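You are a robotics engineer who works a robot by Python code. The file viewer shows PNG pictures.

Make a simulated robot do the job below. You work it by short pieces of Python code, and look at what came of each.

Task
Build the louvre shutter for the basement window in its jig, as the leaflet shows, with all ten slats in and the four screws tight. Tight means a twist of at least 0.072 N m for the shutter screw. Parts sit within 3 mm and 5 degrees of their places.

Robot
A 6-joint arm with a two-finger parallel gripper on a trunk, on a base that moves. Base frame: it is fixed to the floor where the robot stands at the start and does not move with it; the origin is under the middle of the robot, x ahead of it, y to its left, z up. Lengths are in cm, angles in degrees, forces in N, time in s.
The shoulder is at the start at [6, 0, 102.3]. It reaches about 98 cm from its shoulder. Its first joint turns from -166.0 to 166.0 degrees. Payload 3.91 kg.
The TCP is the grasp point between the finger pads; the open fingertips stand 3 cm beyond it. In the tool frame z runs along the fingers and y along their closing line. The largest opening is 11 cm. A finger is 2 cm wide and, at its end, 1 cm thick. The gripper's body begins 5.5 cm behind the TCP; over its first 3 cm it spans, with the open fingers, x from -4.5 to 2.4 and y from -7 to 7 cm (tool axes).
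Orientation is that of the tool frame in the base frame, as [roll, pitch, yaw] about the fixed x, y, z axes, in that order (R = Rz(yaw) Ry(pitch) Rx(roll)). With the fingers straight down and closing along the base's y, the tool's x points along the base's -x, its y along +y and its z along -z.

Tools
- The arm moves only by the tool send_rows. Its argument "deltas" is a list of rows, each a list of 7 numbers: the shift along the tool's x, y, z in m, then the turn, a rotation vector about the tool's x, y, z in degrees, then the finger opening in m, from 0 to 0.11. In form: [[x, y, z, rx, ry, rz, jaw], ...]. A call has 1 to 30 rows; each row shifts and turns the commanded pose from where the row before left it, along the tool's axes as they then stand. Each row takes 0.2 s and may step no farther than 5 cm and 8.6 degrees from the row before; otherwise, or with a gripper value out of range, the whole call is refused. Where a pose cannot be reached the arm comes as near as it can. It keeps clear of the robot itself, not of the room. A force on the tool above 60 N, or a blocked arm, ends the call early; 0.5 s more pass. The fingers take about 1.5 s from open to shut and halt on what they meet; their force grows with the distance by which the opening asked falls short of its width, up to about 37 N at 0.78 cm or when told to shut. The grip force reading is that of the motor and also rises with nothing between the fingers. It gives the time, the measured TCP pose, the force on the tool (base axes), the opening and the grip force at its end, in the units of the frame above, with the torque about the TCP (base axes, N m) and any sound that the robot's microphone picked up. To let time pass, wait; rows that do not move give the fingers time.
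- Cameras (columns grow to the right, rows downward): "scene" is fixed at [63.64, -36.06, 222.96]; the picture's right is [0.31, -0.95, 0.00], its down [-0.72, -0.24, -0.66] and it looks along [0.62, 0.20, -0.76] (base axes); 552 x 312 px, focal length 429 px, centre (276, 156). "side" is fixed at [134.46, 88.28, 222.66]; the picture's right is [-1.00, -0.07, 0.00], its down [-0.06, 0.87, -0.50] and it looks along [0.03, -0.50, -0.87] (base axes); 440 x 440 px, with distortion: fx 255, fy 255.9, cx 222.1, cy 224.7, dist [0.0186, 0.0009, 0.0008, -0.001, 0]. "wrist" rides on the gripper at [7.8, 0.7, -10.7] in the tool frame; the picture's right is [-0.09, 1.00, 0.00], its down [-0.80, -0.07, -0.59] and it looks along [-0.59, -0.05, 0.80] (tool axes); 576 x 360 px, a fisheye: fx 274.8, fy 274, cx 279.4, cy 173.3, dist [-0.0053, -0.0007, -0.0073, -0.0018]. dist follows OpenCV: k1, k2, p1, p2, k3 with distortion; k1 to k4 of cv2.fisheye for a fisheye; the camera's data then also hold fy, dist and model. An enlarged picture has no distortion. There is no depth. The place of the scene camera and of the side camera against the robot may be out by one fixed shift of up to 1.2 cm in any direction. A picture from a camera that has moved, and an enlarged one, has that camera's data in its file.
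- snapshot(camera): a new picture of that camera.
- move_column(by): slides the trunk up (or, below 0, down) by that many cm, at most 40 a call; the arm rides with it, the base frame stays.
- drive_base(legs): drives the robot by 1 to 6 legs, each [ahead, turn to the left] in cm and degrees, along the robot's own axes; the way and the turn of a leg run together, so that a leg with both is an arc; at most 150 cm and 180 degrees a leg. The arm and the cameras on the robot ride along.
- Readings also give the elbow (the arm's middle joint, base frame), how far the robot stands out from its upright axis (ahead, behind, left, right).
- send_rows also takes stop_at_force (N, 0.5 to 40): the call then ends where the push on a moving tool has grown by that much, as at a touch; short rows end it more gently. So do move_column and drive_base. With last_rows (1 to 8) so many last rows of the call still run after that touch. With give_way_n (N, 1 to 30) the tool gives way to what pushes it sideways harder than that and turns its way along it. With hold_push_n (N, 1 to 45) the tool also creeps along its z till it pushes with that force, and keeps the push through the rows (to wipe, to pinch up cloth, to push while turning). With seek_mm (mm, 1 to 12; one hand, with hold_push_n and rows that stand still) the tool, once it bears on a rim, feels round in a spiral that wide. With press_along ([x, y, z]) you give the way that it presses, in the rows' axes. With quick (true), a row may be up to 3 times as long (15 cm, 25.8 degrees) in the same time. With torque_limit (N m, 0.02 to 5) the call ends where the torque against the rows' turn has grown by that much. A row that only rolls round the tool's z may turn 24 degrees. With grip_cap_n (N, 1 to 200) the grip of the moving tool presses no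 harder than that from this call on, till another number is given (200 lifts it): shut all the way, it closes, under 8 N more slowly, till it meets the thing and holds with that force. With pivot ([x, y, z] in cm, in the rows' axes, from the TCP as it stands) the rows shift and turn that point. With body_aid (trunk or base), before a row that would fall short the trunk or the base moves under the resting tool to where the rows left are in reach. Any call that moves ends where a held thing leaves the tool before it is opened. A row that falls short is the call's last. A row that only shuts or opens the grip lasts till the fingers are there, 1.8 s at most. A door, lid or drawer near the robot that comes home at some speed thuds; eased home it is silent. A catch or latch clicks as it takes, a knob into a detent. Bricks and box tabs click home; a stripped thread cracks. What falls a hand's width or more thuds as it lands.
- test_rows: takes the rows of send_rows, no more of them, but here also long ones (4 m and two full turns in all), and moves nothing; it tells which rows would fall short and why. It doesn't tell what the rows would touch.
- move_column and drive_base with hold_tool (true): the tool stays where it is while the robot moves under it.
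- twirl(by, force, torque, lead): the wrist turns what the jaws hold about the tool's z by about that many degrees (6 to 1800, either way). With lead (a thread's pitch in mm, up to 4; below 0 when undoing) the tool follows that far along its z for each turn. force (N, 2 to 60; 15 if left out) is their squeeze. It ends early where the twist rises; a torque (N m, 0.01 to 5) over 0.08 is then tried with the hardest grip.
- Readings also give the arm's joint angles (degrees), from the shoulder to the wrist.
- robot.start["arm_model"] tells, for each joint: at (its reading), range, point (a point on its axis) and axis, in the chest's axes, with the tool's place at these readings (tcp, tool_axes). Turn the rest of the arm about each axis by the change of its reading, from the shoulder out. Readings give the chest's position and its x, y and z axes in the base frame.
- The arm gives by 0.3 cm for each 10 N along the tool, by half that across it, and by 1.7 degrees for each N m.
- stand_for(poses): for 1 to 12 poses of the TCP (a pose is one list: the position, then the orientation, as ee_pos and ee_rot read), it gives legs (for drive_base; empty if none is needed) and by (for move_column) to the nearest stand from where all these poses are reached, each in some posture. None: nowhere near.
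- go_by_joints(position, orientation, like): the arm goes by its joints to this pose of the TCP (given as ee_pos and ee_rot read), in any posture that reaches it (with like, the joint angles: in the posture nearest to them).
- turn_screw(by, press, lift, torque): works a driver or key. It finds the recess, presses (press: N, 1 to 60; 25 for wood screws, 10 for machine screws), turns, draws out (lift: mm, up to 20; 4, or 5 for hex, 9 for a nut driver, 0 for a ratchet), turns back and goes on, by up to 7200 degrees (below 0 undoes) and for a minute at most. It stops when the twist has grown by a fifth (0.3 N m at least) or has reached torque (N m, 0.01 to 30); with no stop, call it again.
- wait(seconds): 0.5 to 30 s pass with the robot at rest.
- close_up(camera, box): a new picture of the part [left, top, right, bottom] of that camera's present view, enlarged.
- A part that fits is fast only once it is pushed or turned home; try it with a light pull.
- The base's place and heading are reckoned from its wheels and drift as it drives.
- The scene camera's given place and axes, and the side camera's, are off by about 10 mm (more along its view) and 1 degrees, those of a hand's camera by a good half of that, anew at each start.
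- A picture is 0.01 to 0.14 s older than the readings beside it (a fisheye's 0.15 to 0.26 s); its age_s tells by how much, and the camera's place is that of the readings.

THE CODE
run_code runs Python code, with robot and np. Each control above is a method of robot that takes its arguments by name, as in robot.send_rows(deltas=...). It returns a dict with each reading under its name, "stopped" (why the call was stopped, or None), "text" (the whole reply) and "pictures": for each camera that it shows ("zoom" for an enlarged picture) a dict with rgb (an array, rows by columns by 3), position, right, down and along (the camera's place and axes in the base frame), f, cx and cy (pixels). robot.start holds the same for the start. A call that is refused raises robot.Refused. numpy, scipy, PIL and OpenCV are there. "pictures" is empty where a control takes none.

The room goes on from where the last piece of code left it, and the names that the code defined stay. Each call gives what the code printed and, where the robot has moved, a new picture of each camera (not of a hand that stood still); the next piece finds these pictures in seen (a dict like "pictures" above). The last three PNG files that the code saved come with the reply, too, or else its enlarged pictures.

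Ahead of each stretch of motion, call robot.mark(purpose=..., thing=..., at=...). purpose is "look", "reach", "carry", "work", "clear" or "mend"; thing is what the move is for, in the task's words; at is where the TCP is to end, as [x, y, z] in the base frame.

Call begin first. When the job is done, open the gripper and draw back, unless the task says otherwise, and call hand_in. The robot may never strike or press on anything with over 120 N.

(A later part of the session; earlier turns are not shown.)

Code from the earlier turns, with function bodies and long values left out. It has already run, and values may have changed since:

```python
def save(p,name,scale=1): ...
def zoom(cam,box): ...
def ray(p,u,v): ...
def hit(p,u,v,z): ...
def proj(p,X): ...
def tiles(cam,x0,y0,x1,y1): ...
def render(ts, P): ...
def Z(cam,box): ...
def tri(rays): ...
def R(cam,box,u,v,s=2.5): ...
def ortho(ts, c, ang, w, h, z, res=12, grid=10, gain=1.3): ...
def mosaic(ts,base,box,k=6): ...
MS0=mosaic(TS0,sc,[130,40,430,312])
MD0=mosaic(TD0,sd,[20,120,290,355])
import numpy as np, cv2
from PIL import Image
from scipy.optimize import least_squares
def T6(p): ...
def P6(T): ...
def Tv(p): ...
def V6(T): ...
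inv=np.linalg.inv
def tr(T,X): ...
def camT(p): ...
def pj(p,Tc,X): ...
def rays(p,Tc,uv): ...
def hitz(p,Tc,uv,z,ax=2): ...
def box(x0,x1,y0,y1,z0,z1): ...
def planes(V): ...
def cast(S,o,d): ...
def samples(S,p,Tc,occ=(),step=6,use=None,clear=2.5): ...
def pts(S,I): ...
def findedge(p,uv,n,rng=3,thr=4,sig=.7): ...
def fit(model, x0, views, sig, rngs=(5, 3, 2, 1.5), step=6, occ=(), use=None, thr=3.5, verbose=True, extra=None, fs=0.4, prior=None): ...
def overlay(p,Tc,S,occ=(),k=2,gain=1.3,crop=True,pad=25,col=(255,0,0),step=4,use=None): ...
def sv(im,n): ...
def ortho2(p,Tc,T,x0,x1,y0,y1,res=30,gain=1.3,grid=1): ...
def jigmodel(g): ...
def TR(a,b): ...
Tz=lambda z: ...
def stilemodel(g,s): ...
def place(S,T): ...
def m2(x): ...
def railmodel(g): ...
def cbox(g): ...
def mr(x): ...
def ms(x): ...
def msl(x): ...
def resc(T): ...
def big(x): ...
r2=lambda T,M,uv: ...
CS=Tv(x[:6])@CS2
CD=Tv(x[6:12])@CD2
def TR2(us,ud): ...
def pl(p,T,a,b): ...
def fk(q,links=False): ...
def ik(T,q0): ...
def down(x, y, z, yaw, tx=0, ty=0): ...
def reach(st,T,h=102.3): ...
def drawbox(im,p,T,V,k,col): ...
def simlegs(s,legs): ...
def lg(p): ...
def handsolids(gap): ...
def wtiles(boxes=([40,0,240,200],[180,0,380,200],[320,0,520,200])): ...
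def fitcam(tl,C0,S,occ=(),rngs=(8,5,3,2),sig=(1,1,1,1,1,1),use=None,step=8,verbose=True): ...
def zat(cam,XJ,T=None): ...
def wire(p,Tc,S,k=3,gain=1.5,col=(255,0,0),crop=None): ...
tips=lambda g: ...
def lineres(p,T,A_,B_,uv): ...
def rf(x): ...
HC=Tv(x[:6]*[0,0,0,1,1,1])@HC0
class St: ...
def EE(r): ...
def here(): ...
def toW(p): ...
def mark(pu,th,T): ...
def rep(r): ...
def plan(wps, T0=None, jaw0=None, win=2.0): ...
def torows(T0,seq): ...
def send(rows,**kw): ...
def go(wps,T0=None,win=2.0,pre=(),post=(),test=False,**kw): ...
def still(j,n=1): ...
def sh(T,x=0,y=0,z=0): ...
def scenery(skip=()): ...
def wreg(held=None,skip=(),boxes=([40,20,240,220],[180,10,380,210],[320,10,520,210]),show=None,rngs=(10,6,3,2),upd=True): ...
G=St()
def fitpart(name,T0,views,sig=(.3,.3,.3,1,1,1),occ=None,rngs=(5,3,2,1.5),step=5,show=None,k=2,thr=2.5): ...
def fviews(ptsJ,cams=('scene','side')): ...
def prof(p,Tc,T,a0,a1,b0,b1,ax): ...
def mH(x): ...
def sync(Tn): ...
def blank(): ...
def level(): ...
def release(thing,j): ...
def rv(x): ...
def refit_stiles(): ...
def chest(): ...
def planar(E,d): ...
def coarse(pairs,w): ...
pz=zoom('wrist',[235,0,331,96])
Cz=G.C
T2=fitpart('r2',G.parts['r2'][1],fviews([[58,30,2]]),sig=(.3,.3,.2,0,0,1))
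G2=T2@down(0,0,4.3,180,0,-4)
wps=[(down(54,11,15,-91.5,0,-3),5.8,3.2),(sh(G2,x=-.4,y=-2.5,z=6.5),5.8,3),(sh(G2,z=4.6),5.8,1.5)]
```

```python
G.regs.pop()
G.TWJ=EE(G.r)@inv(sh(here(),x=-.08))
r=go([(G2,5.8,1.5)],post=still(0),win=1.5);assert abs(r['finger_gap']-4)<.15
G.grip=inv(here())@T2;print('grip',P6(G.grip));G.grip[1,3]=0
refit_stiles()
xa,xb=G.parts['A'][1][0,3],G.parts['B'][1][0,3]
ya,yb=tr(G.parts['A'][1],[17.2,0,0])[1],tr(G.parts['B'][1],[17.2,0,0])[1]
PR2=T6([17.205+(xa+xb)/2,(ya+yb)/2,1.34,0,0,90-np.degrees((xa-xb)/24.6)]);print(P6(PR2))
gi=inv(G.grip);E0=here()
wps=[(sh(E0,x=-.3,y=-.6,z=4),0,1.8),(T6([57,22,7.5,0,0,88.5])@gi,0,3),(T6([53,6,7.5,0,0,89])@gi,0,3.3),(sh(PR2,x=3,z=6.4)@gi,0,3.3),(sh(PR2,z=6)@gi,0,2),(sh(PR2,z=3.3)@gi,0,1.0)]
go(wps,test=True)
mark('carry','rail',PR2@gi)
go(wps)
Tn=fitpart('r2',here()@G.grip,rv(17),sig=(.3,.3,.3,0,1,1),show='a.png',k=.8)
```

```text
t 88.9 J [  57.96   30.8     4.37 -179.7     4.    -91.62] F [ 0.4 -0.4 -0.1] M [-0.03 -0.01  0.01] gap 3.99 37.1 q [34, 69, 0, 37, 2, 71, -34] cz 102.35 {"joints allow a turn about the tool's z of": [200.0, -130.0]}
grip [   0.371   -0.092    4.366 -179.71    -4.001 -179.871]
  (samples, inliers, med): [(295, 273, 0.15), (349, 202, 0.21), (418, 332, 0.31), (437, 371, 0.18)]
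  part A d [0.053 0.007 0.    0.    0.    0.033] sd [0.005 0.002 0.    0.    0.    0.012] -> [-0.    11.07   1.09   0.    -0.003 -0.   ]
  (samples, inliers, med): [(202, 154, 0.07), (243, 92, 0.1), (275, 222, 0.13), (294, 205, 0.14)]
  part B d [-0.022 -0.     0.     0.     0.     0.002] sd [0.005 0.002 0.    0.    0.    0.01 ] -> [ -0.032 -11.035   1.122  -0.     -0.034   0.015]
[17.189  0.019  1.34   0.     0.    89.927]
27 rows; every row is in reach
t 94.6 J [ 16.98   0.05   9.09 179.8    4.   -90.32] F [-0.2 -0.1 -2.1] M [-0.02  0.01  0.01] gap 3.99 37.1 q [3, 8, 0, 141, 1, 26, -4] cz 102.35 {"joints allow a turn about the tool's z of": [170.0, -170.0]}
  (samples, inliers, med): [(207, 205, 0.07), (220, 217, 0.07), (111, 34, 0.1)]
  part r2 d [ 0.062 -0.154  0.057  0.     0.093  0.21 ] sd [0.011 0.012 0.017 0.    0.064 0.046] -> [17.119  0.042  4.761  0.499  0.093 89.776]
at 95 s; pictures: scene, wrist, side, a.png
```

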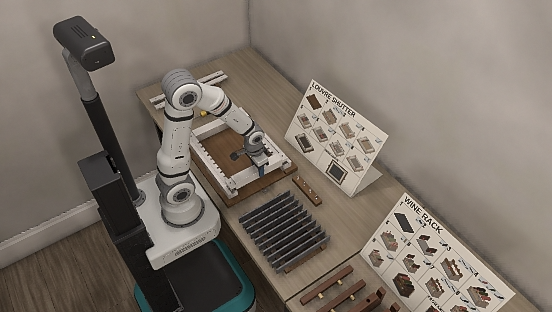

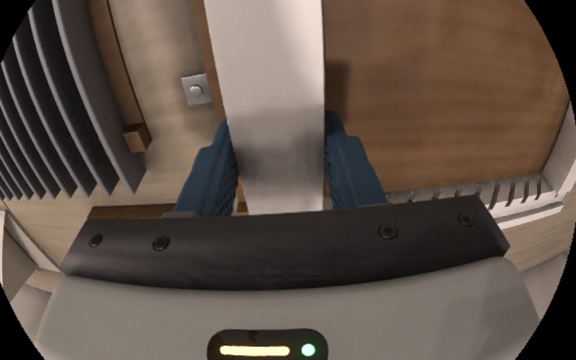

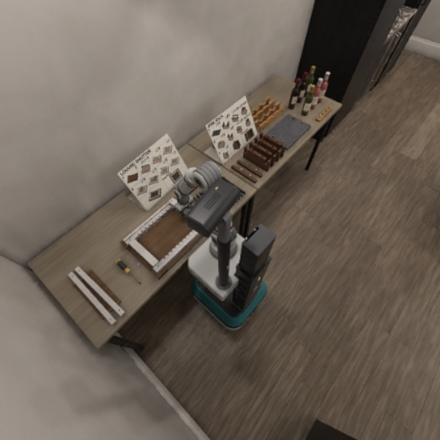

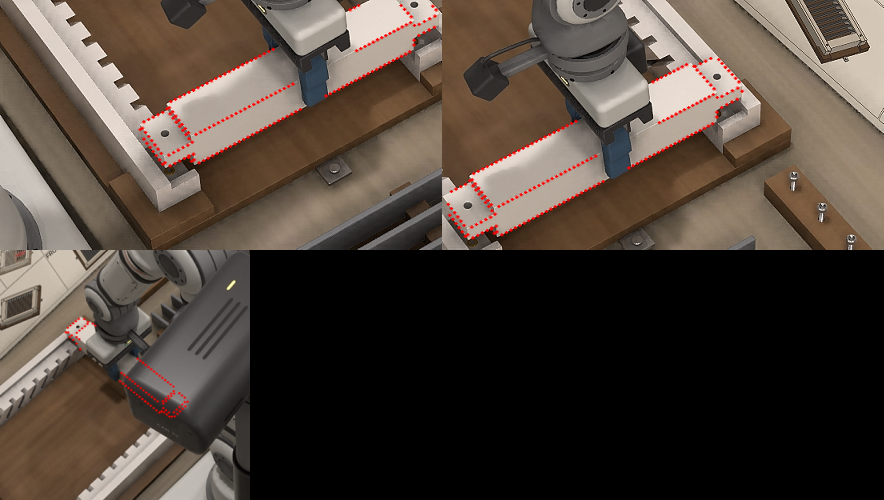

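```python
vs=rv(17)
for ro in(.2,0): Tn=fitpart('r2',T6([17.119,.042,4.761,ro,.093,89.776]),vs,sig=(.3,.3,.3,0,1,1))
Tf=fitpart('r2',Tn,vs,sig=(.3,.3,.3,1,1,1))
G.grip=inv(here())@Tn
E=wreg(held='r2',upd=False)
Tw=fitpart('r2',Tn,[(t,G.C) for t in G.tl],sig=(0,.3,0,0,0,1),occ=place(handsolids(4),E))
blank()
```

```text
(samples, inliers, med): [(205, 203, 0.1), (218, 215, 0.11), (112, 34, 0.16)]
  part r2 d [ 0.002 -0.012 -0.003  0.    -0.01  -0.006] sd [0.011 0.012 0.017 0.    0.064 0.047] -> [17.131  0.044  4.758  0.2    0.083 89.77 ]
  (samples, inliers, med): [(204, 201, 0.1), (217, 213, 0.1), (112, 34, 0.18)]
  part r2 d [ 0.003 -0.02  -0.005  0.    -0.008 -0.015] sd [0.012 0.012 0.018 0.    0.065 0.048] -> [17.139  0.044  4.756 -0.     0.085 89.761]
  (samples, inliers, med): [(205, 201, 0.09), (218, 214, 0.1), (112, 34, 0.14)]
  part r2 d [-0.     0.014  0.002  0.335 -0.001  0.009] sd [0.011 0.012 0.017 0.087 0.064 0.046] -> [17.125  0.044  4.758  0.335  0.084 89.769]
  (samples, inliers, med): [(1207, 323, 0.75), (56, 26, 0.7), (182, 81, 0.71)]
  wreg shift [ 0.285  0.043 -0.22 ] turn [ 2.32 -0.28  0.27] sd [0.005 0.009 0.004 0.023 0.007 0.008] -> [  17.27    0.09    8.87 -179.93    6.32  -90.03]
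  (samples, inliers, med): [(70, 65, 0.04), (178, 101, 0.05), (69, 2, 1.59)]
  part r2 d [ 0.    -0.072  0.     0.     0.    -0.553] sd [0.    0.001 0.    0.    0.    0.015] -> [17.211  0.044  4.756 -0.001  0.085 89.207]
at 95 s; pictures: z.png
```

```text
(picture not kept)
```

```python
G.regs.pop()
E0=here();occ=place(handsolids(4),E0)
sv(np.hstack([overlay(t,E0@HC,scenery(('r2',))+place(G.parts['r2'][0],Tn),occ,k=1,crop=False,step=8) for t in G.tl]),'a.png')
```

```text
at 95 s; pictures: a.png
```

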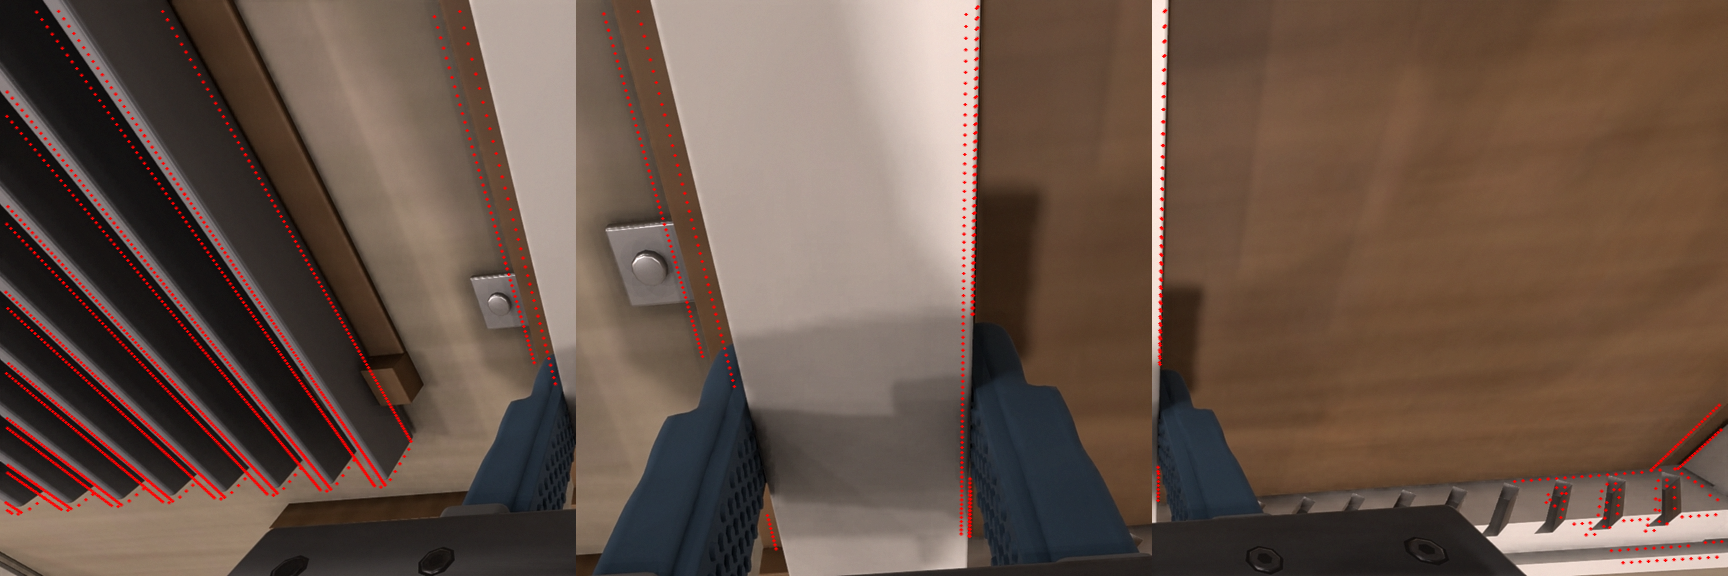

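```python
Tn=T6([17.131,.044,4.758,.2,.083,89.77]);G.grip=inv(here())@Tn;gi=inv(G.grip)
r=go([(sh(PR2,z=2.9)@gi,0,.25,.15),(sh(PR2,z=1.0)@gi,0,.25),(sh(PR2,z=-.05)@gi,0,.3)],win=1,stop_at_force=3.5)
Tn=fitpart('r2',here()@G.grip,rv(17),sig=(.3,.3,.3,0,1,1),show='a.png',k=.8)
```

```text
t 96.7 J [  17.2     0.12    7.84 -179.8     4.5   -90.12] F [-0.2 -0.  -1. ] M [-0.01  0.    0.01] gap 3.99 36.7 q [3, 10, 0, 142, 0, 24, -3] cz 102.35 {'stopped': "stopped in row 8: the force on the tool changed by as much as was asked; the commanded pose now lies on the row's line, as far along as the tool got", "joints allow a turn about the tool's z of": [170.0, -170.0], 'stopped in row 8': "the force on the tool changed by as much as was asked; the commanded pose now lies on the row's line, as far along as the tool got"}
  (samples, inliers, med): [(211, 206, 0.08), (218, 216, 0.09), (113, 33, 0.1)]
  part r2 d [-0.059  0.128  0.052  0.     0.057 -0.132] sd [0.01  0.012 0.017 0.    0.056 0.042] -> [17.253  0.093  3.56  -0.199 -0.36  89.81 ]
at 97 s; pictures: scene, wrist, side, a.png
```

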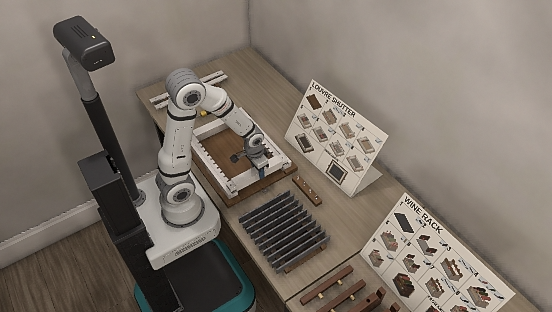

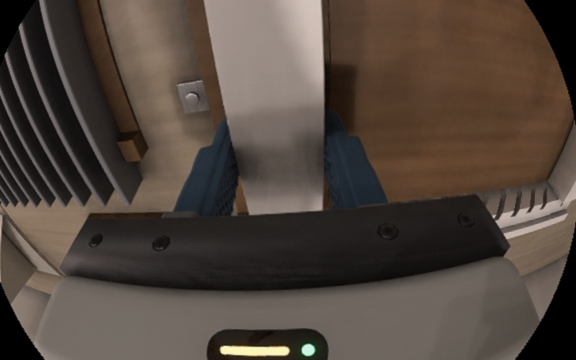

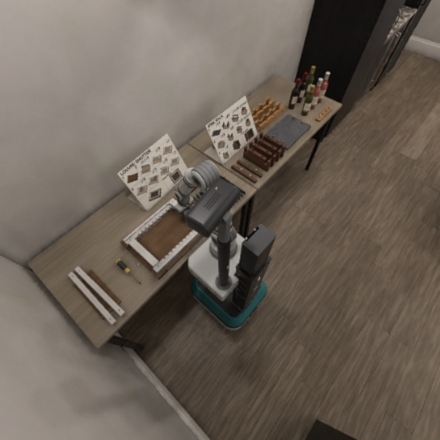

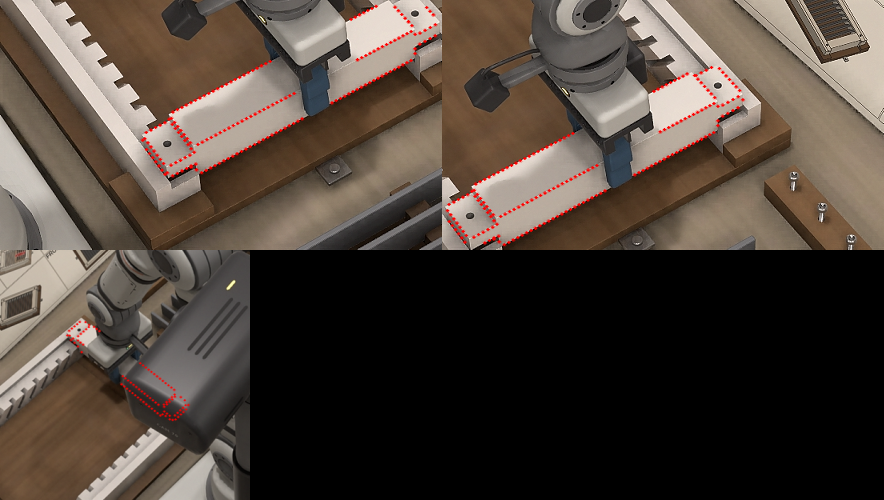

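```python
G.grip=inv(here())@Tn;gi=inv(G.grip)
r=go([(T6([17.195,-.02,3.6,-.1,-.1,89.92])@gi,0,.07,.15),(T6([17.195,-.02,3.3,0,0,89.92])@gi,0,.15,.15)],win=1)
Tn=fitpart('r2',here()@G.grip,rv(17),sig=(.3,.3,.3,0,1,1));blank()
```

```text
t 98.1 J [ 17.05   0.02   7.71 179.9    4.1  -89.72] F [ 0.1 -0.8 -1.8] M [ 0.02 -0.01  0.01] gap 3.99 36.8 q [3, 10, 0, 142, 1, 24, -5] cz 102.35 {"joints allow a turn about the tool's z of": [170.0, -170.0]}
  (samples, inliers, med): [(206, 204, 0.09), (208, 204, 0.08), (106, 27, 0.13)]
  part r2 d [ 0.047 -0.088 -0.079  0.     0.004  0.071] sd [0.011 0.014 0.02  0.    0.056 0.042] -> [17.165  0.015  3.351  0.1    0.044 90.303]
at 98 s; pictures: scene, wrist, side, z.png
```

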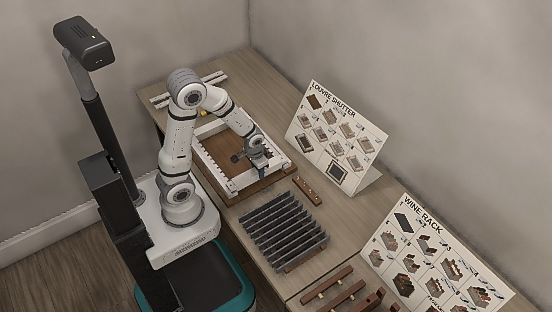

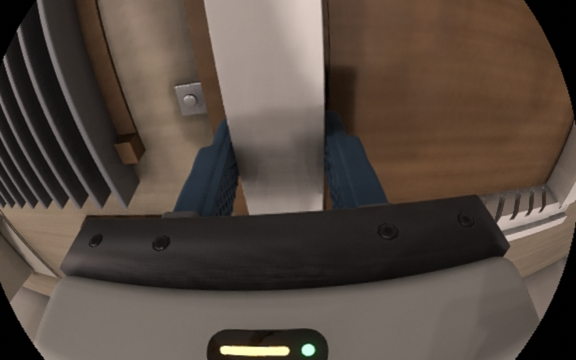

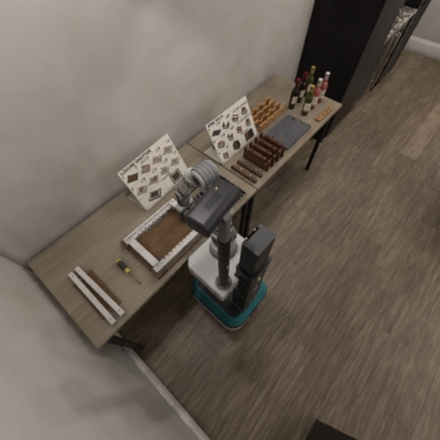

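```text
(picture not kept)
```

```python
G.grip=inv(here())@Tn;gi=inv(G.grip)
r=go([(T6([17.185,0.0,3.1,.1,.044,89.9])@gi,0,.12,.2)],win=1)
Tn=fitpart('r2',here()@G.grip,rv(17),sig=(.3,.3,.3,0,1,1));blank()
for l in G.log[-4:]: print(l['joint angles'],l['ee_rot'])
```

```text
t 98.9 J [ 17.2    0.01   7.38 179.9    4.1  -90.22] F [-0.2 -0.2 -1.5] M [-0.01 -0.01  0.02] gap 3.99 37.1 q [3, 11, 0, 142, 1, 23, -4] cz 102.35 {"joints allow a turn about the tool's z of": [170.0, -170.0]}
  (samples, inliers, med): [(201, 198, 0.09), (199, 197, 0.08), (103, 26, 0.1)]
  part r2 d [ 0.003  0.078  0.05   0.    -0.008  0.021] sd [0.012 0.015 0.022 0.    0.061 0.047] -> [17.243  0.004  3.071  0.1    0.036 89.824]
[2.6, 8.2, 0.0, 141.4, 0.8, 26.3, -3.9] [179.8, 4.0, 144.6]
[2.6, 9.8, 0.0, 142.2, 0.2, 23.5, -3.4] [-179.8, 4.5, 144.8]
[2.6, 10.3, 0.0, 142.1, 0.9, 23.5, -4.6] [179.9, 4.1, 145.2]
[2.7, 10.7, 0.0, 142.2, 0.9, 23.0, -4.3] [179.9, 4.1, 144.7]
at 99 s; pictures: scene, wrist, side, z.png
```

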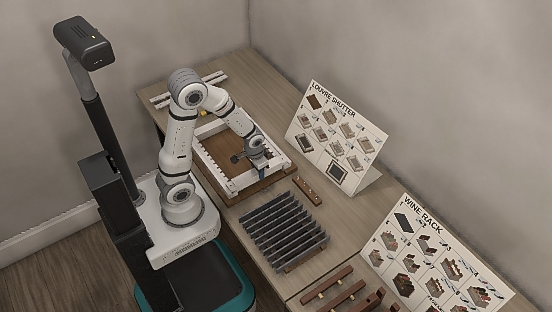

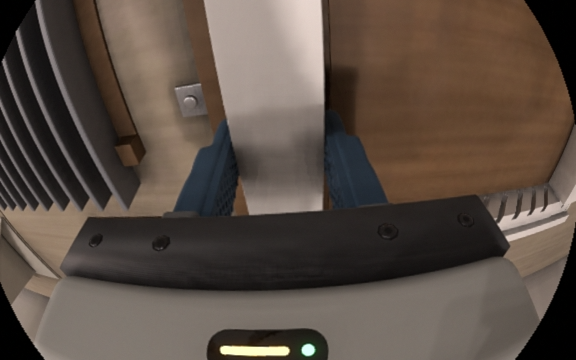

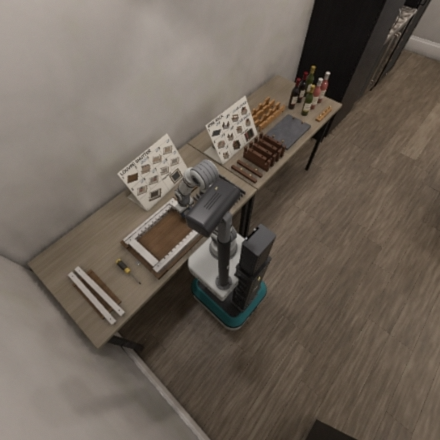

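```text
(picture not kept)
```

```python
G.grip=inv(here())@Tn;gi=inv(G.grip)
r=go([(T6([17.19,0,2.98,.1,.036,89.92])@gi,0,.06,.1),(T6([17.19,0,2.6,.1,.036,89.92])@gi,0,.13),(T6([17.19,0,1.29,.1,.036,89.92])@gi,0,.3)],win=1,stop_at_force=3)
Tn=fitpart('r2',here()@G.grip,rv(17),sig=(.3,.3,.3,0,1,1));blank()
```

```text
t 100.6 J [ 17.12   0.09   7.1  179.9    4.1  -90.12] F [ 1.7 -0.7 -2.4] M [ 0.01 -0.02  0.08] gap 3.99 37.3 q [3, 11, 0, 142, 1, 22, -4] cz 102.35 {'stopped': "stopped in row 6: the force on the tool changed by as much as was asked; the commanded pose now lies on the row's line, as far along as the tool got", "joints allow a turn about the tool's z of": [170.0, -170.0], 'stopped in row 6': "the force on the tool changed by as much as was asked; the commanded pose now lies on the row's line, as far along as the tool got"}
  (samples, inliers, med): [(194, 194, 0.09), (193, 192, 0.08), (99, 28, 0.1)]
  part r2 d [-0.102  0.002 -0.019  0.    -0.004  0.019] sd [0.012 0.014 0.021 0.    0.058 0.044] -> [17.155 -0.012  2.772  0.1    0.032 89.943]
at 101 s; pictures: scene, wrist, side, z.png
```

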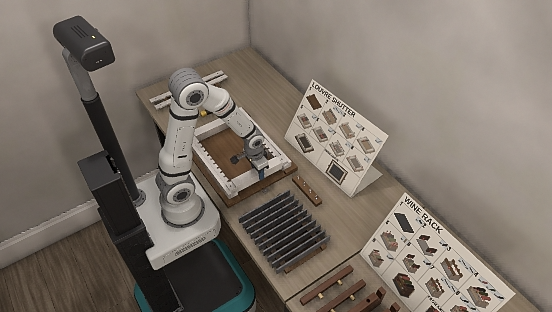

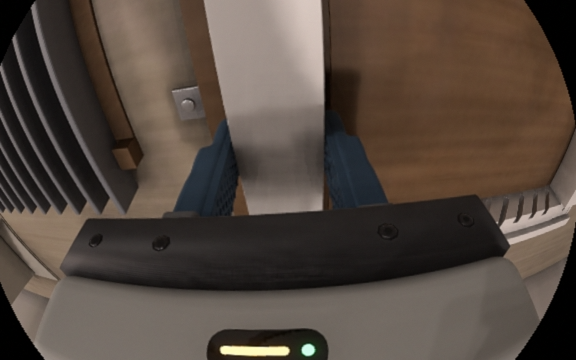

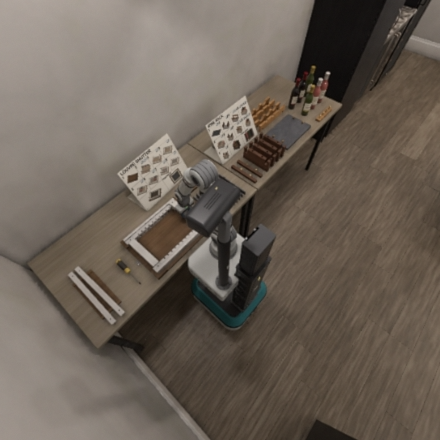

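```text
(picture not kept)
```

```python
E0=here()
r=go([(sh(E0,x=.02,z=-1.48),0,.35)],win=1,stop_at_force=7)
Tn=fitpart('r2',here()@inv(E0)@Tn,rv(17),sig=(.3,.3,.3,0,1,1),show='a.png',k=.8)
```

```text
t 102.1 J [  17.12   -0.07    5.6  -180.      4.1   -90.12] F [ 1.   0.2 -0.7] M [-0.15  0.    0.05] gap 3.99 37.0 q [3, 13, 0, 143, 1, 20, -4] cz 102.35 {"joints allow a turn about the tool's z of": [170.0, -170.0]}
  (samples, inliers, med): [(171, 170, 0.08), (163, 162, 0.08), (80, 23, 0.12)]
  part r2 d [ 0.199  0.007  0.114  0.    -0.007 -0.034] sd [0.013 0.018 0.026 0.    0.062 0.048] -> [17.162  0.021  1.385  0.     0.025 89.901]
at 102 s; pictures: scene, wrist, side, a.png
```

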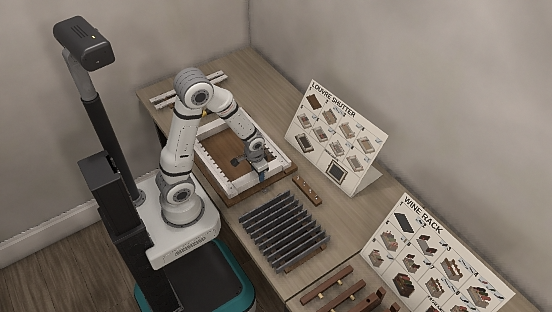

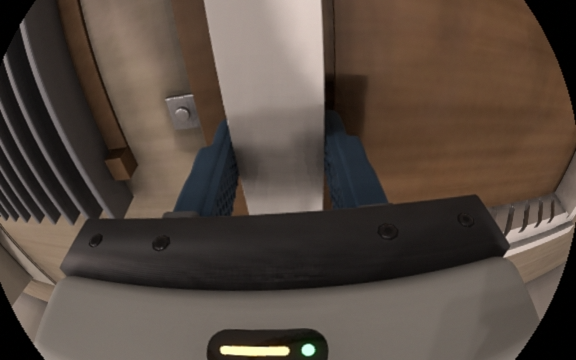

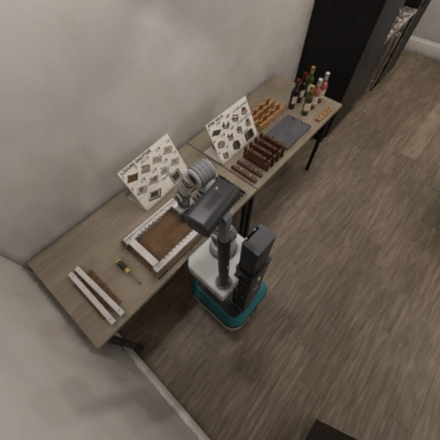

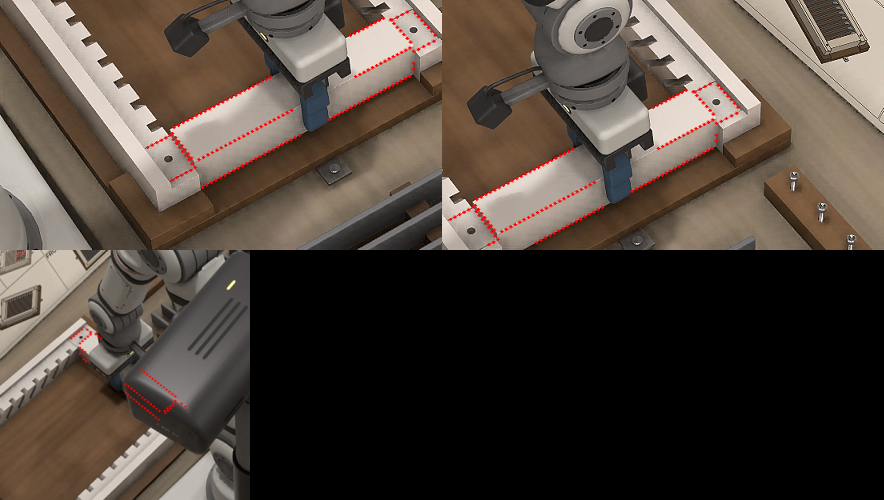

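```python
G.parts['r2']=(G.parts['r2'][0],T6([17.162,.02,1.37,0,0,89.9]))
release('rail',5.8)
XS=[30.405+2.8*j for j in range(10)];YS=-5.027
Gs=down(XS[0],YS,5.72,-90)
mark('reach','slat',Gs)
E0=here();go([(sh(E0,z=5.5),5.8,2.2),(sh(Gs,z=5),2.4,3),(sh(Gs,z=2.6),1.8,1.3)])
refit_stiles()
for k_,x_ in(('r1',-17),('r2',17)): G.parts[k_]=(G.parts[k_][0],fitpart(k_,G.parts[k_][1],rv(x_),sig=(.2,.2,.2,0,.5,.5),rngs=(2,1.5)))
E=wreg(rngs=(5,3,2),show='a.png',upd=False)
```

```text
t 103.5 J [  17.01   -0.1     5.65 -180.      4.1   -90.12] F [-0.1 -1.4  0.2] M [-0.02 -0.01  0.01] gap 5.77 0.0 q [2, 14, 0, 143, 1, 19, -4] cz 102.35 {'mean force': [-0.11, -0.11, -0.12], "joints allow a turn about the tool's z of": [170.0, -170.0]}
t 106.6 J [ 30.52  -4.89   8.23 180.     0.2  -89.92] F [-0.4  0.7 -0.1] M [0.01 0.02 0.02] gap 1.81 0.0 q [28, 10, 0, 141, 0, 29, -29] cz 102.35 {"joints allow a turn about the tool's z of": [200.0, -140.0]}
  (samples, inliers, med): [(295, 230, 0.12), (304, 216, 0.11), (414, 325, 0.34), (409, 341, 0.16)]
  part A d [-0.015  0.007  0.     0.     0.     0.007] sd [0.005 0.002 0.    0.    0.    0.01 ] -> [-0.015 11.077  1.09  -0.    -0.003  0.007]
  (samples, inliers, med): [(202, 149, 0.09), (219, 203, 0.08), (271, 211, 0.12), (280, 194, 0.14)]
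  part B d [ 0.001 -0.003  0.     0.     0.    -0.024] sd [0.005 0.002 0.    0.    0.    0.011] -> [ -0.031 -11.039   1.122   0.     -0.034  -0.009]
  (samples, inliers, med): [(188, 91, 0.13), (188, 90, 0.12), (143, 143, 0.09)]
  part r1 d [ 0.032  0.005  0.005  0.     0.055 -0.014] sd [0.007 0.004 0.007 0.    0.046 0.035] -> [-17.235  -0.008   1.375  -0.      0.055  89.886]
  (samples, inliers, med): [(154, 110, 0.09), (146, 104, 0.09), (131, 72, 0.11)]
  part r2 d [ 0.001 -0.01   0.015  0.     0.025 -0.076] sd [0.007 0.007 0.01  0.    0.051 0.042] -> [17.172  0.021  1.385 -0.     0.025 89.824]
  (samples, inliers, med): [(952, 719, 0.34), (369, 242, 0.57), (234, 167, 0.23)]
  wreg shift [ 0.055  0.039 -0.045] turn [-0.13  0.09 -0.03] sd [0.002 0.006 0.004 0.012 0.007 0.008] -> [ 30.57  -4.85   8.18 179.91   0.07 -89.95]
at 107 s; pictures: scene, wrist, side, a.png
```

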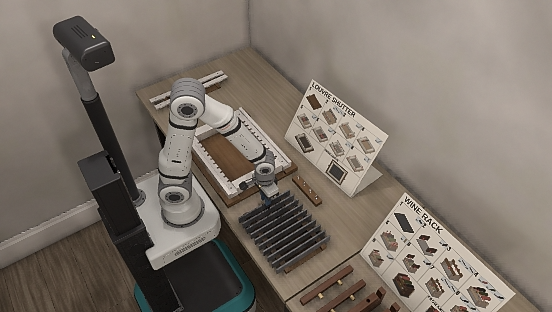

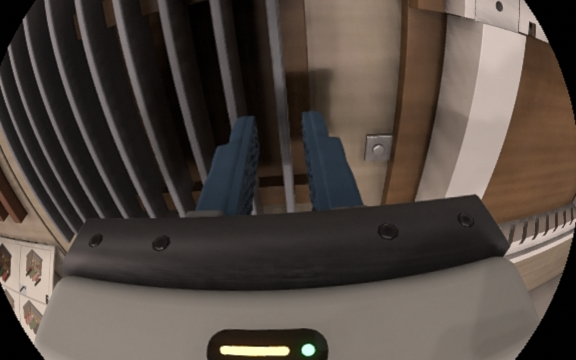

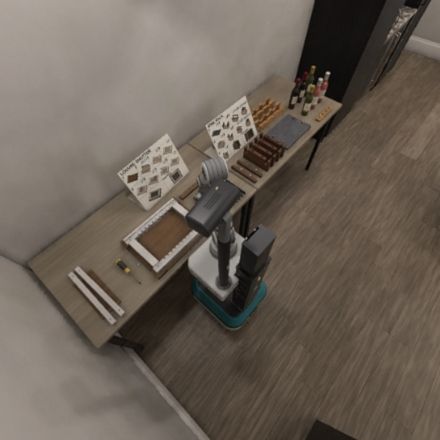

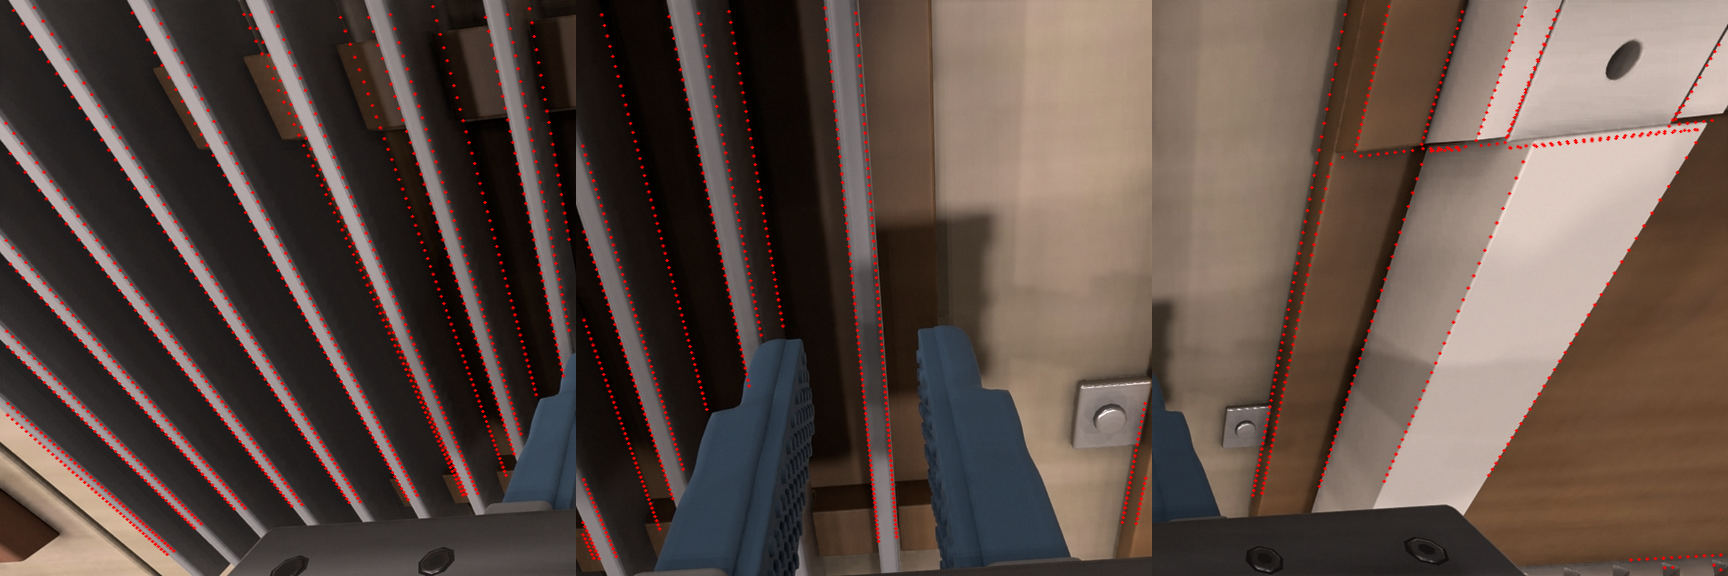

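```python
lib3=r'''
def sil(dim,T,o,I=None,n=(40,5,3)):
    # rounded box, centre frame T, half sizes dim[:3] (x length, y thickness, z width), radius dim[3]
    h=np.array(dim[:3])-dim[3];oc=tr(inv(T),o)
    if I is None:
        I=[]
        for ax,m in((0,n[0]),(2,n[1]),(1,n[2])):
            b,c=[i for i in range(3) if i!=ax]
            for sb in(-1,1):
                for sc_ in(-1,1):
                    if (sb*oc[b]>h[b])!=(sc_*oc[c]>h[c]):
                        for t in (np.arange(m)+.5)/m*1.9-.95:
                            e=[0,0,0];e[ax]=t;e[b]=sb;e[c]=sc_;I.append(e+[ax])
        I=np.array(I)
    P=I[:,:3]*h;ed=np.eye(3)[I[:,3].astype(int)];m=np.cross(ed,P-oc);m/=np.linalg.norm(m,axis=1,keepdims=True)
    m*=np.sign((m*I[:,:3]*(1-ed)).sum(1))[:,None]
    return I,tr(T,P+dim[3]*m),ed@T[:3,:3].T,m@T[:3,:3].T
def fitsil(fn,x0,sig,views,occ,rngs=(4,2.5,1.5),thr=3,n=(70,8,1),show=None,k=2):
    # fn(x)->list of (dim,T)
    x=np.array(x0,float);sig=np.array(sig,float);fr=sig>0;xp=x.copy()
    for rng in rngs:
        obs=[];its=fn(x)
        for p,Tc in views:
            o=Tc[:3,3];H,W=p['rgb'].shape[:2]
            for j,(dim,T) in enumerate(its):
                I,X,ed,m=sil(dim,T,o,n=n);uv=pj(p,Tc,X);tg=pj(p,Tc,X+ed*.01)-uv;tg/=np.linalg.norm(tg,axis=1,keepdims=True);nn=np.stack([-tg[:,1],tg[:,0]],1)
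                oc=list(occ)+[tr(T2,box(-d2[0],d2[0],-d2[1],d2[1],-d2[2],d2[2])) for j2,(d2,T2) in enumerate(its) if j2!=j]
                ok=(uv[:,0]>6)&(uv[:,0]<W-6)&(uv[:,1]>6)&(uv[:,1]<H-6);dist=np.linalg.norm(X-o,axis=1)
                if oc:
                    for e in(-2,2): ok&=cast(oc,o,rays(p,Tc,uv+e*nn))[0]>dist-.3
                if ok.sum()==0: continue
                off,g_,gm=findedge(p,uv[ok],nn[ok],rng,thr)
                obs.append((p,Tc,j,I[ok][g_],(uv[ok]+nn[ok]*off[:,None])[g_],nn[ok][g_],np.clip(gm[g_]/12,.15,1)**.5,int(ok.sum())))
        def res(y,raw=False):
            xx=x.copy();xx[fr]=y;its=fn(xx)
            r=[((pj(p,Tc,sil(*its[j],Tc[:3,3],I)[1])-q)*nn).sum(1)*(1 if raw else w) if len(I) else np.zeros(0) for p,Tc,j,I,q,nn,w,_ in obs]
            return r if raw else np.concatenate(r)
        y=x[fr].copy();c=max(.4,rng*.25)
        for it in range(8):
            r=res(y)
            if it in(0,4): J=np.stack([(res(y+np.eye(len(y))[j]*1e-4)-r)/1e-4 for j in range(len(y))],1)
            w=1/(1+(r/c)**2)/.5**2;Hs=J.T@(J*w[:,None])+np.diag(1/sig[fr]**2)
            y=y-np.linalg.solve(Hs,J.T@(w*r)+(y-xp[fr])/sig[fr]**2)
        rr=res(y,True);x[fr]=y
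    sd=np.zeros(len(x));sd[fr]=np.sqrt(np.diag(inv(Hs)))
    if len(obs)<9: print('  sil',[(o[7],int((abs(r)<.7).sum()),round(float(np.median(abs(r))),2) if len(r) else None) for o,r in zip(obs,rr)])
    if show:
        ims=[]
        for p,Tc in views:
            im=cv2.resize(np.clip(p['rgb'].astype(np.float32)*1.5,0,255).astype(np.uint8),None,fx=k,fy=k,interpolation=cv2.INTER_CUBIC)
            for o,r in zip(obs,rr):
                if o[0] is p:
                    for q,e in zip(o[4],r): cv2.circle(im,(int((q[0]*k-.5)*16),int((q[1]*k-.5)*16)),14,(0,255,0) if abs(e)<.7 else (255,0,0),-1,cv2.LINE_AA,4)
            ims.append(im)
        h=min(i.shape[0] for i in ims);sv(np.hstack([cv2.resize(i,(int(i.shape[1]*h/i.shape[0]),h),interpolation=cv2.INTER_AREA) for i in ims]),show)
    return x,sd
'''
open('lib3.py','w').write(lib3);exec(lib3)
rack=[box(28.3,57.8,-14.3,-12.1,-.1,1.75),box(28.3,57.8,2.0,4.3,-.1,1.75)]
fn=lambda x:[(x[:4],T6([x[4]+2.8*j,x[5],x[6],0,0,90.01])) for j in range(10)]
for vv in([(MS0,CS),(MD0,CD)],[(MS0,CS),(MD0,CD),(pz,Cz)]):
    x,s=fitsil(fn,[11.9,.3,1.7,.12,30.405,YS,2.12],[.1,.05,.2,.0,.1,.1,.1],vv,rack,rngs=(3,2,1.5));print(x,s)
x,s=fitsil(fn,[11.9,.3,1.7,.12,30.405,YS,2.12],[.1,0,.2,.1,.1,.1,.1],vv,rack,rngs=(3,2,1.5));print(x,s);blank()
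```

```text
[11.917  0.275  1.713  0.12  30.406 -5.011  2.139] [0.004 0.005 0.01  0.    0.001 0.003 0.004]
[11.905  0.286  1.694  0.12  30.405 -5.008  2.135] [0.003 0.002 0.005 0.    0.001 0.003 0.004]
[11.953  0.3    1.748  0.235 30.403 -5.005  2.137] [0.006 0.    0.01  0.012 0.001 0.003 0.004]
at 107 s; pictures: z.png
```

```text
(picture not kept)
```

```python
SD=[11.905,.286,1.70,.12];YS=-5.01
G.regs.pop();G.TWJ=EE(G.r)@inv(sh(here(),x=.05,z=-.04));level()
def GK(k):
    A_,B_=G.parts['A'][1],G.parts['B'][1];xk=-11.62+2.8*k
    a=tr(A_,[xk,1,3.4]);b=tr(B_,[xk,-1,3.4]);c=(a+b)/2
    return down(c[0],c[1],4.50,-90-np.degrees((a[0]-b[0])/24),-45)
def SL(k,s,t=0,lx=0,rx=0,ry=0,rz=0): return GK(k)@Tv([lx,t,s,rx,ry,rz])@T6([0,0,-1.7,0,0,0])
def state(k,T):
    D=inv(GK(k))@T@T6([0,0,1.7,0,0,0]);v=V6(D);e=tr(D,[[11.5,0,0],[-11.5,0,0]])
    print('  slat in groove %d: len %.3f t %.3f s %.3f  rot %s | near t %.3f s %.3f, far t %.3f s %.3f'%(k,*v[:3],v[3:].round(2),e[0,1],e[0,2],e[1,1],e[1,2]));return v
def slatviews(c): return fviews([c+[0,-7,0],c+[0,7,0]],('scene',))+fviews([c],('side',))
def fitslat(T0,name,sig=(.3,.3,.3,.15,.5,.5),show=None,rngs=(4,2.5,1.5),hand=True,k=1.2):
    occ=scenery((name,))+(place(handsolids(G.r['finger_gap'])+[box(-5.5,10.5,-5.5,5.5,-26,-8)],here()) if hand else [])
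    G.sv=slatviews(T0[:3,3])
    x,s=fitsil(lambda x:[(SD,T0@Tv(x))],np.zeros(6),sig,G.sv,occ,rngs=rngs,show=show,k=k);print('  slat d',x.round(3),'sd',s.round(3));return T0@Tv(x)
SBOX=[box(-11.9,11.9,-.29,.29,-1.7,1.7)]
for j in range(10): G.parts['s%d'%j]=(SBOX,down(XS[j],YS,2.135,-89.99))
print(P6(GK(0)),P6(GK(9)))
Gs=down(XS[0],YS,5.73,-90)
r=go([(Gs,1.8,1.0)],post=still(0),win=1.2)
G.grip=T6([0,0,3.6,0,0,0]);gi=inv(G.grip)
def carrywps(k,E0,gi,sL=-.9,t=.12,rx=0):
    pre=SL(k,-3.6,t,rx=rx)@gi
    return [(sh(E0,z=4),0,1.6),(sh(E0,x=-2.5,z=7),0,2.6),(sh(pre,x=1.5,z=1.5),0,3.2,6.5),(pre,0,1.8),(SL(k,sL,t,rx=rx)@gi,0,.9)]
wps=carrywps(0,here(),gi);go(wps,test=True);blank()
```

```text
[-11.644   0.019   4.5   135.      0.    -90.041] [ 13.556   0.019   4.5   135.     -0.    -90.041]
t 108.4 J [ 30.42  -5.     5.7  179.9   -0.2  -90.02] F [ 0.1 -0.2 -0.1] M [-0.01 -0.02  0.  ] gap 0.51 37.3 q [28, 14, 0, 142, 0, 24, -28] cz 102.35 {"joints allow a turn about the tool's z of": [200.0, -140.0]}
21 rows; every row is in reach
at 108 s; pictures: scene, wrist, side, z.png
```

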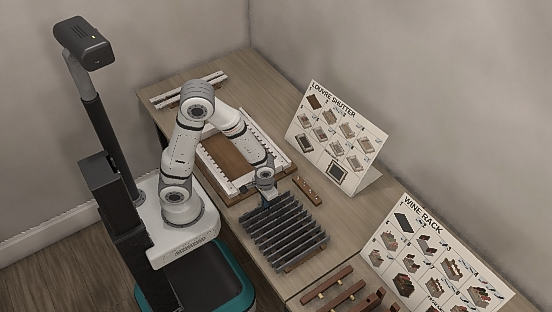

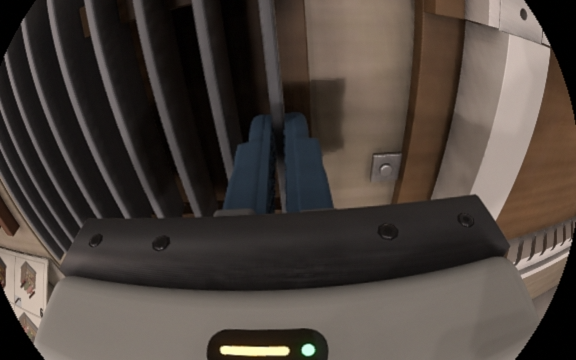

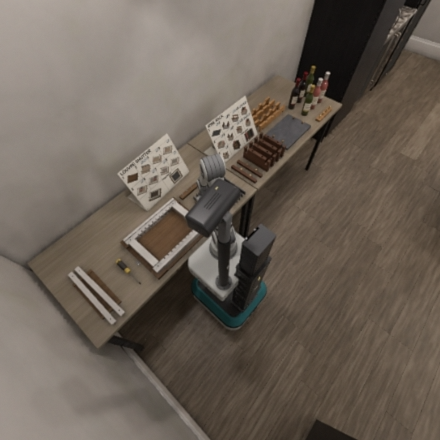

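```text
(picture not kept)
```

```python
mark('carry','slat',SL(0,2.8)@gi)
go(carrywps(0,here(),gi,sL=-1.1))
Tn=fitslat(here()@G.grip,'s0',rngs=(6,4,2.5,1.5),show='a.png',k=1.5);v=state(0,Tn)
print('hand',V6(inv(GK(0))@here()))
```

```text
t 112.9 J [ -7.28  -0.07   9.18 135.3   -0.2  -90.32] F [ 0.   0.6 -0.2] M [-0.04 -0.01 -0.01] gap 0.51 36.9 q [-15, 19, 0, 140, 82, 44, -59] cz 102.35 {"joints allow a turn about the tool's z of": [230.0, -110.0]}
  sil [(31, 29, 0.18), (31, 30, 0.18), (146, 142, 0.19)]
  slat d [-0.126 -0.171 -0.027  0.433 -0.277  0.065] sd [0.019 0.017 0.014 0.118 0.085 0.092]
  slat in groove 0: len -0.056 t 0.009 s -1.119  rot [ 0.73 -0.33  0.4 ] | near t 0.089 s -1.052, far t -0.072 s -1.186
hand [ 0.082  0.221 -6.391  0.3   -0.056  0.339]
at 113 s; pictures: scene, wrist, side
```

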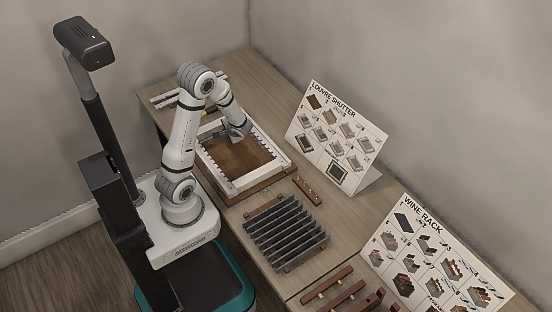

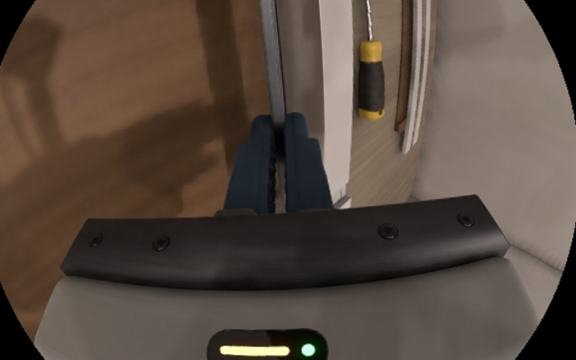

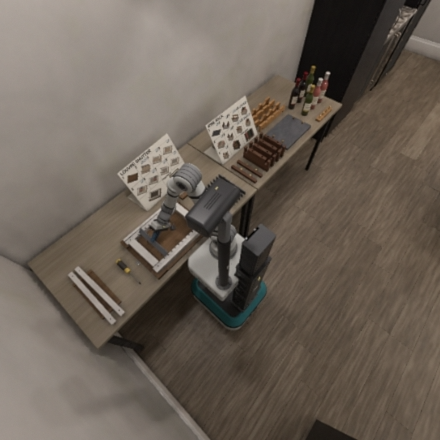

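```python
im=Image.open('a.png');print(im.size)
a=np.array(im);sv(np.hstack([a[:,:828],a[:,1656:]]),'b.png')
G.parts['s0']=(SBOX,Tn);G.grip=inv(here())@Tn
E=wreg(held='s0',rngs=(6,4,2.5,2),show='c.png',upd=False);print('hand by wrist',V6(inv(GK(0))@E), 'slat by wrist',V6(inv(GK(0))@E@T6([0,0,5.3,0,0,0])))
```

```text
(2124, 468)
  (samples, inliers, med): [(0, 0, None), (122, 88, 0.15), (289, 266, 0.16)]
  wreg shift [-0.229  0.714 -0.339] turn [-0.08  0.16  0.14] sd [0.011 0.116 0.084 0.086 0.021 0.031] -> [ -7.51   0.65   8.84 135.14  -0.29 -90.18]
hand by wrist [-0.631  0.144 -5.99   0.14   0.107  0.297] slat by wrist [-0.622  0.131 -0.69   0.14   0.107  0.297]
at 113 s; pictures: b.png, c.png
```

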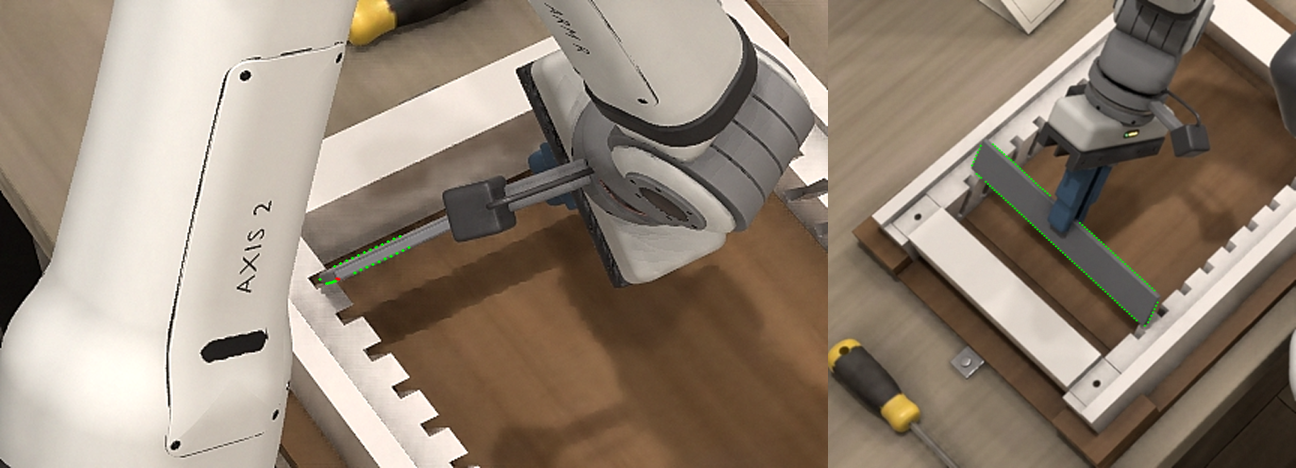

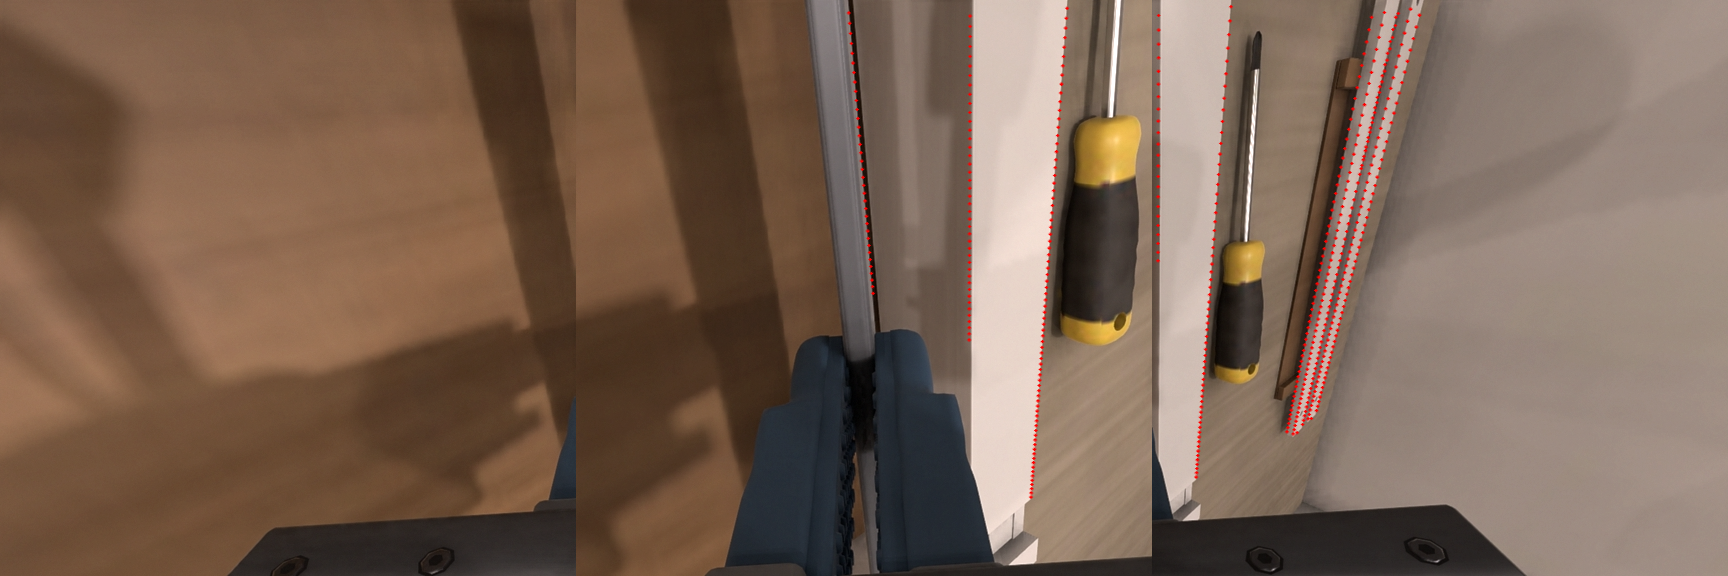

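```python
G.regs.pop()
def measure(k,name,show=None,rngs=(6,4,2.5,1.5)):
    T0=here()@G.grip0
    Tn=fitslat(T0,name,sig=(.3,.3,.3,.02,.5,.08),rngs=rngs,show=None)
    v=state(k,Tn);G.grip=inv(here())@Tn;return Tn,v
G.grip0=T6([0,0,3.6,0,0,0])
Tn,v=measure(0,'s0');gi=inv(G.grip)
mark('work','slat',SL(0,2.8)@gi)
r=go([(SL(0,-.55,.12)@gi,0,.25,.2),(SL(0,-.1,.10)@gi,0,.22),(SL(0,.08,-.11)@gi,0,.1),(SL(0,.9,-.11)@gi,0,.2)],win=1,stop_at_force=6.5)
G.grip0=G.grip
Tn,v=measure(0,'s0',rngs=(3,2,1.5))
Rk=GK(0)[:3,:3];print('F,M in groove axes',np.array(r['contact_force'])@G.TWJ[:3,:3]@Rk,np.array(r['wrist_torque'])@G.TWJ[:3,:3]@Rk);blank()
```

```text
sil [(31, 28, 0.18), (31, 24, 0.17), (146, 143, 0.23)]
  slat d [-0.127 -0.177 -0.026  0.008 -0.291  0.028] sd [0.018 0.012 0.011 0.02  0.069 0.061]
  slat in groove 0: len -0.057 t 0.016 s -1.118  rot [ 0.31 -0.35  0.37] | near t 0.089 s -1.048, far t -0.058 s -1.188
t 115.8 J [ -8.57  -0.03   7.58 134.8    0.   -89.82] F [-1.8 -0.8  3.7] M [-0.1   0.15 -0.01] gap 0.51 37.3 q [-17, 22, 0, 139, 87, 43, -64] cz 102.35 {"joints allow a turn about the tool's z of": [230.0, -110.0]}
  sil [(28, 26, 0.33), (28, 25, 0.28), (142, 135, 0.2)]
  slat d [ 0.07   0.179 -0.052  0.008 -0.156  0.029] sd [0.019 0.012 0.011 0.02  0.072 0.062]
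  slat in groove 0: len -0.005 t 0.025 s 0.878  rot [-0.18 -0.29 -0.1 ] | near t 0.005 s 0.936, far t 0.044 s 0.819
F,M in groove axes [ 0.766  3.878 -1.355] [-0.153  0.06   0.075]
at 116 s; pictures: scene, wrist, side, z.png
```

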